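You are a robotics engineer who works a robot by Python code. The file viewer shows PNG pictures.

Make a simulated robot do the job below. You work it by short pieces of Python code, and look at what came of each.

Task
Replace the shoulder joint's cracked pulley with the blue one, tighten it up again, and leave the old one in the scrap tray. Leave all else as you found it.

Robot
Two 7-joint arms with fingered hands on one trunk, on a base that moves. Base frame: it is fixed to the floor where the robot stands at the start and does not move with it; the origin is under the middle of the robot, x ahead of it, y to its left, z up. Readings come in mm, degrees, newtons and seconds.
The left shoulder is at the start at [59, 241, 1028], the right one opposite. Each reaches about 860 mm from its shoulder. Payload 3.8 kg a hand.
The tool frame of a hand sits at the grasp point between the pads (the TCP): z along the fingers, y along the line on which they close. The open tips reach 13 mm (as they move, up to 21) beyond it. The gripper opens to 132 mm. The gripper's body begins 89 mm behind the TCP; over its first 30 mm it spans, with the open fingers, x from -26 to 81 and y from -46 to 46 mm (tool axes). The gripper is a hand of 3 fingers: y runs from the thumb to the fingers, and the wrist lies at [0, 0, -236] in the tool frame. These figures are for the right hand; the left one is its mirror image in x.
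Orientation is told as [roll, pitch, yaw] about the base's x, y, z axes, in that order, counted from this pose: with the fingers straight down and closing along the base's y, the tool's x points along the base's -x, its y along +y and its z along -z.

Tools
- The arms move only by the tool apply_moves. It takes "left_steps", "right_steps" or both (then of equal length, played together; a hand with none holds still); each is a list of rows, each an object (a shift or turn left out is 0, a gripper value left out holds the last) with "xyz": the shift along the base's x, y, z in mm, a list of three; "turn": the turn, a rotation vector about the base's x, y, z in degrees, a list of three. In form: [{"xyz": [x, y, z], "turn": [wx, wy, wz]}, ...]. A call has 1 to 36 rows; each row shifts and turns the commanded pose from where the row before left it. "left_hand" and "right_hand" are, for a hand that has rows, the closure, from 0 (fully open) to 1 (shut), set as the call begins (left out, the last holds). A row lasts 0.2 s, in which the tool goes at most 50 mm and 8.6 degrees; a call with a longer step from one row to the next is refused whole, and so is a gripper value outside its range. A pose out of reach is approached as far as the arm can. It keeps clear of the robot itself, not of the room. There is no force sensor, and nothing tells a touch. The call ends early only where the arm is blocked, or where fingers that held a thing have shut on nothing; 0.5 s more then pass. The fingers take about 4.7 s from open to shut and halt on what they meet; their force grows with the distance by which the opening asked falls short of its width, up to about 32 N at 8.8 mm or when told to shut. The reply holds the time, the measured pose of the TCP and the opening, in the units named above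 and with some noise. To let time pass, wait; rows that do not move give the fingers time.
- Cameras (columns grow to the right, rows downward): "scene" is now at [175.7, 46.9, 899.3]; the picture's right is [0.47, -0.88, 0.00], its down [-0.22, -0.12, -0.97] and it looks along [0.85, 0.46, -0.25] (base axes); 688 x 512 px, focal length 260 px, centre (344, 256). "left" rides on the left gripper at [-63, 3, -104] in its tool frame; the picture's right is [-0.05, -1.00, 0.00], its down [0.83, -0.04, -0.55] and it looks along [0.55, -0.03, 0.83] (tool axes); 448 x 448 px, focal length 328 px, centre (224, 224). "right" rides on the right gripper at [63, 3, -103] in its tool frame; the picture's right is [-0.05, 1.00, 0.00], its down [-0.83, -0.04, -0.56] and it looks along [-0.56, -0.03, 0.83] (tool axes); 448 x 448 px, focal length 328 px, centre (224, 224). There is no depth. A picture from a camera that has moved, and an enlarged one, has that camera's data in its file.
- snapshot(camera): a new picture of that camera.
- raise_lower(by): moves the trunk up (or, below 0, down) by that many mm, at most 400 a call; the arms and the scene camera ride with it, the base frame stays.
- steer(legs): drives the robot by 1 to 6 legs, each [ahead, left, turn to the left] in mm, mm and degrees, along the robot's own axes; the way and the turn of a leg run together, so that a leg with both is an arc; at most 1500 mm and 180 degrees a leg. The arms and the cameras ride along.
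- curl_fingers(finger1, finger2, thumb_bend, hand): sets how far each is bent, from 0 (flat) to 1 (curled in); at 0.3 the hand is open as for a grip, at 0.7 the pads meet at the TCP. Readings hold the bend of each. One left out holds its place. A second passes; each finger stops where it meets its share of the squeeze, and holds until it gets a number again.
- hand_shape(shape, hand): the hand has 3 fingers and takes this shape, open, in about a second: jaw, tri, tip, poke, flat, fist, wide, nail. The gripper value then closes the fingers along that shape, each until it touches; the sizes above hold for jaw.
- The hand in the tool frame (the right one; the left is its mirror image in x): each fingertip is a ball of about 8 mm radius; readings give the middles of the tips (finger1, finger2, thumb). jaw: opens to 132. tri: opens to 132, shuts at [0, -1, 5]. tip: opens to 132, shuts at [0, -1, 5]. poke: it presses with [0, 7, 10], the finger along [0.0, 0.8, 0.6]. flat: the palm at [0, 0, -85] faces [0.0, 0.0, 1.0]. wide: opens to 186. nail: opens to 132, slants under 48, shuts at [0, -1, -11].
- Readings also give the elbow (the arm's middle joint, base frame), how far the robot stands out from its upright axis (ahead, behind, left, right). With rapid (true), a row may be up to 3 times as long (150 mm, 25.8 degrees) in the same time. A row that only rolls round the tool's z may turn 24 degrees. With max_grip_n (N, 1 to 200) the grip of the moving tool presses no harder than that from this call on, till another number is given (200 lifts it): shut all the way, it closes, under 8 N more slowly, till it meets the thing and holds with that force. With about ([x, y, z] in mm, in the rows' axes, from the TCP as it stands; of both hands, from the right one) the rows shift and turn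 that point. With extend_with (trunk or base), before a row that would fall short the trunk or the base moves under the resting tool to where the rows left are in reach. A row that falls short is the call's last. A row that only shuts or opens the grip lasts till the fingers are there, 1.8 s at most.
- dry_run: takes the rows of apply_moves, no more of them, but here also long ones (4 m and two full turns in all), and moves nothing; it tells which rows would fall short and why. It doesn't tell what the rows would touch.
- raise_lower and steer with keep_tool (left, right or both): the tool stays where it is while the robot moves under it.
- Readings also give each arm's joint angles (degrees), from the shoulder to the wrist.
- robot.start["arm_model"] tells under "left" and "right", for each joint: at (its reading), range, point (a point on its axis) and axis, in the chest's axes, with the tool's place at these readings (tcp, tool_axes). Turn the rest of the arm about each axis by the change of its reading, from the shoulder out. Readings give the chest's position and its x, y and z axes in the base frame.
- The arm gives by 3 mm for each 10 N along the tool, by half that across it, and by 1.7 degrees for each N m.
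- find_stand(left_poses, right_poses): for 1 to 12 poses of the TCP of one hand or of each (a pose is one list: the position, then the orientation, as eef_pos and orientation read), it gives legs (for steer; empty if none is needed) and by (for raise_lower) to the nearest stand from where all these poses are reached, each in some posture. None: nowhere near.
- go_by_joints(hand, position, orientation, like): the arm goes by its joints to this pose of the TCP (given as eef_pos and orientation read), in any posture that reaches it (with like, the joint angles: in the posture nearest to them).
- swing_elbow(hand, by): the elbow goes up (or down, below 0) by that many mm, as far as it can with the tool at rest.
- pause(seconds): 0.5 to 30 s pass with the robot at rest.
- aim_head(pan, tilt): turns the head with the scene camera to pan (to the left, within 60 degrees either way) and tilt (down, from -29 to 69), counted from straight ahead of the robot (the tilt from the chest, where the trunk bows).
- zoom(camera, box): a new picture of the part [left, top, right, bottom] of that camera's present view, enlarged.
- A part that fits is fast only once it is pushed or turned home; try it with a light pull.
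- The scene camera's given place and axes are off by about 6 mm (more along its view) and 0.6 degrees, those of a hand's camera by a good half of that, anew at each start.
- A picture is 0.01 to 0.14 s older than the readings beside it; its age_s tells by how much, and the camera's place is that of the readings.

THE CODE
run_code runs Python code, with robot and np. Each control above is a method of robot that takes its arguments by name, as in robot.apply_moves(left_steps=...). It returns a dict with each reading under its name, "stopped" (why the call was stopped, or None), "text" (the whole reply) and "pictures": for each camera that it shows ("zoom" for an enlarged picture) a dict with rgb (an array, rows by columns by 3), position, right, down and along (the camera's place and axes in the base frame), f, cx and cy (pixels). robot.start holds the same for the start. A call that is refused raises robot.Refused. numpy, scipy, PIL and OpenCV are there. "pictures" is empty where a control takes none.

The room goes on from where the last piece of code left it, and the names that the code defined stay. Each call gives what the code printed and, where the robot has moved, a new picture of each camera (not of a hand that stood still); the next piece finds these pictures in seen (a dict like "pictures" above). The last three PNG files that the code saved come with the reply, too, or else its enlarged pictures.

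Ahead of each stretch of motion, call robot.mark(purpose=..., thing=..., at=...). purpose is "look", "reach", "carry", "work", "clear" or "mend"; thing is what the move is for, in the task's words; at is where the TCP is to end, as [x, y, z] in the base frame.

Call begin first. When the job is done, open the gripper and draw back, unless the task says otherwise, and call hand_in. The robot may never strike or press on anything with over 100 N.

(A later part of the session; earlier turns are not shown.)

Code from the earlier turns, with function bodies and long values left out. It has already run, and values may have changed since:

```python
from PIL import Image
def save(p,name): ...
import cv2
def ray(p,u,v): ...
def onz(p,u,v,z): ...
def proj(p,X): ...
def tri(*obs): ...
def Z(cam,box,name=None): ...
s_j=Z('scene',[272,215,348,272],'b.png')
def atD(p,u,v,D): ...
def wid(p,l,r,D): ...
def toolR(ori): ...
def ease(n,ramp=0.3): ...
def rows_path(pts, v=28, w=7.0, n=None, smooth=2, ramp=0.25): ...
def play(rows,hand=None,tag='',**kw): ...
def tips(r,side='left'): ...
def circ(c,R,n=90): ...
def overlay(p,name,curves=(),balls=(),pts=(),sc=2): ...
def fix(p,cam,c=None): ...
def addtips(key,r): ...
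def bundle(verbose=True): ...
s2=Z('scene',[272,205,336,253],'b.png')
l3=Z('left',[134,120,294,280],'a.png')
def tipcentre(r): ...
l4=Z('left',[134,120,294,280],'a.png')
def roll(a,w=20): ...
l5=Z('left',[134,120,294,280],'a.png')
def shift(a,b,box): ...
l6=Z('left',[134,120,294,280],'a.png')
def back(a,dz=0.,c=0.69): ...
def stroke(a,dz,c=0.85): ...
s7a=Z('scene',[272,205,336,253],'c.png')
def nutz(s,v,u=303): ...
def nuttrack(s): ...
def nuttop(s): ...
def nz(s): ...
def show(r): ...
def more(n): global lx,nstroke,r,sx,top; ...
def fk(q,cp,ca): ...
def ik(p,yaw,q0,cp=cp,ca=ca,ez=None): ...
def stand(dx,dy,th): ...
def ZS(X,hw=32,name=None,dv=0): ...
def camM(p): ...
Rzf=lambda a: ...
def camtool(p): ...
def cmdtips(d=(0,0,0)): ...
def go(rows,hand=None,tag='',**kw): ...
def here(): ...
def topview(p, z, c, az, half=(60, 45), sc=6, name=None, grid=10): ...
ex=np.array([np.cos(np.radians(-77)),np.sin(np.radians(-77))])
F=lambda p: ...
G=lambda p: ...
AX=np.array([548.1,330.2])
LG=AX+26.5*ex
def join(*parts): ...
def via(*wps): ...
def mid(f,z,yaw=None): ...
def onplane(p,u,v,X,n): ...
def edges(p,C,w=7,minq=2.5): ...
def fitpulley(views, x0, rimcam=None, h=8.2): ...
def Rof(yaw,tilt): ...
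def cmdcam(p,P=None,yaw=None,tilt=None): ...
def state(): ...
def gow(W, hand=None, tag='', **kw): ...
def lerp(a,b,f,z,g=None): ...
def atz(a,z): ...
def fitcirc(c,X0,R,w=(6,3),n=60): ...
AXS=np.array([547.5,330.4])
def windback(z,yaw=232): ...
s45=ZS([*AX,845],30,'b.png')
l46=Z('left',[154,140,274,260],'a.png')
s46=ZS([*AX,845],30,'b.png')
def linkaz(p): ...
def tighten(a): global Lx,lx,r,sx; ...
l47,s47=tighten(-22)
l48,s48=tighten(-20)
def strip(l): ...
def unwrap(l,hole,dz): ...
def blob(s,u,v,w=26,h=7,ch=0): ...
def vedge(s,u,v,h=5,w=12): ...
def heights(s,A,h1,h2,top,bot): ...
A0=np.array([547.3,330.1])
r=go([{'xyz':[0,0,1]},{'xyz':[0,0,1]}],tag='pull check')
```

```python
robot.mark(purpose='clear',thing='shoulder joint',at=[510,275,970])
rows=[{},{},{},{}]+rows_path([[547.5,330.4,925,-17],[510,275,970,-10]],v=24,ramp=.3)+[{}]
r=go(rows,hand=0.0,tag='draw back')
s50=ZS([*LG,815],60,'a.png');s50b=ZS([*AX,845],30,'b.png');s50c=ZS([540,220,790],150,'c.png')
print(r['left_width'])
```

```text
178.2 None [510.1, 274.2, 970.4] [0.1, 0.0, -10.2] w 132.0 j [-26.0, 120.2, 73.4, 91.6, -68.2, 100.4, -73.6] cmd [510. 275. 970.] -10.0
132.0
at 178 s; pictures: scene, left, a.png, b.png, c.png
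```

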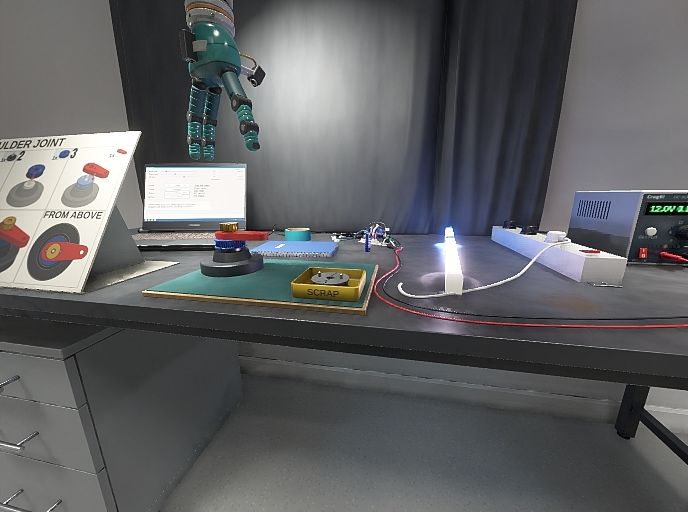

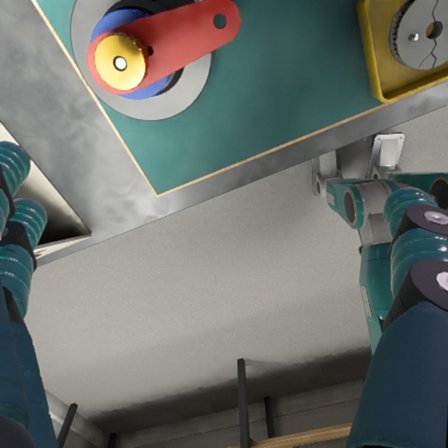

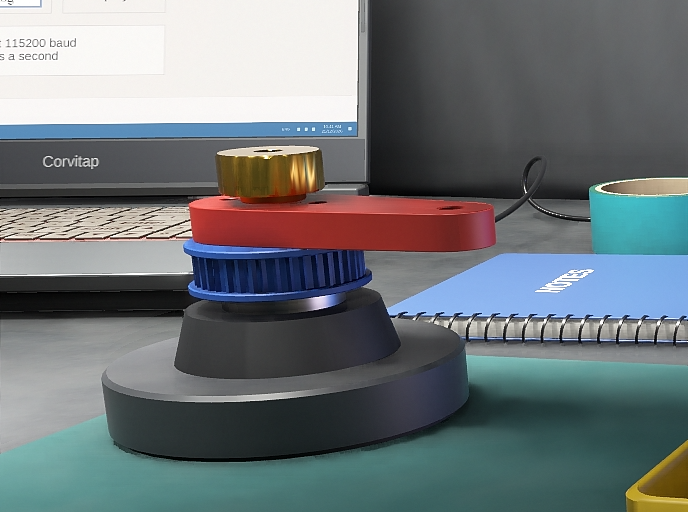

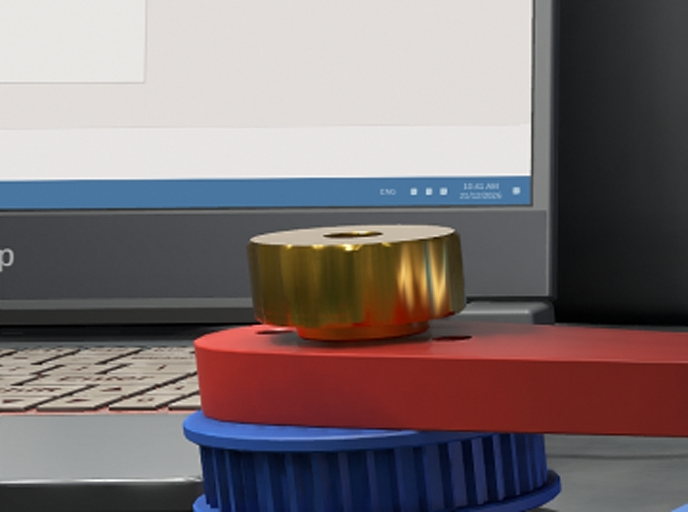

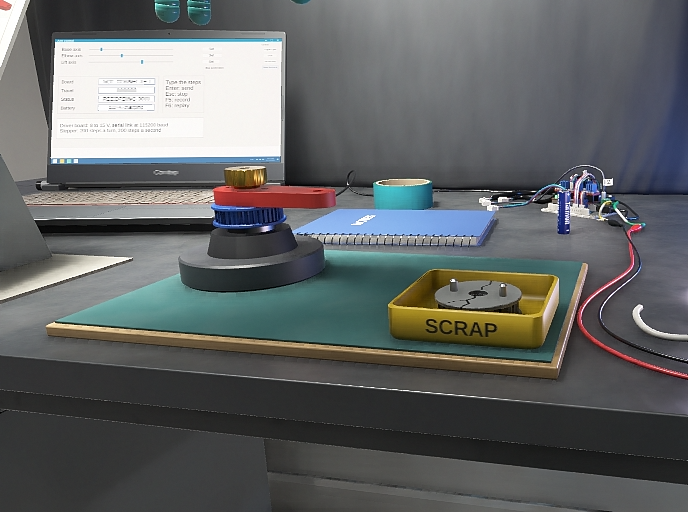

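Request:
hand_in()

```text
Handed in.
```

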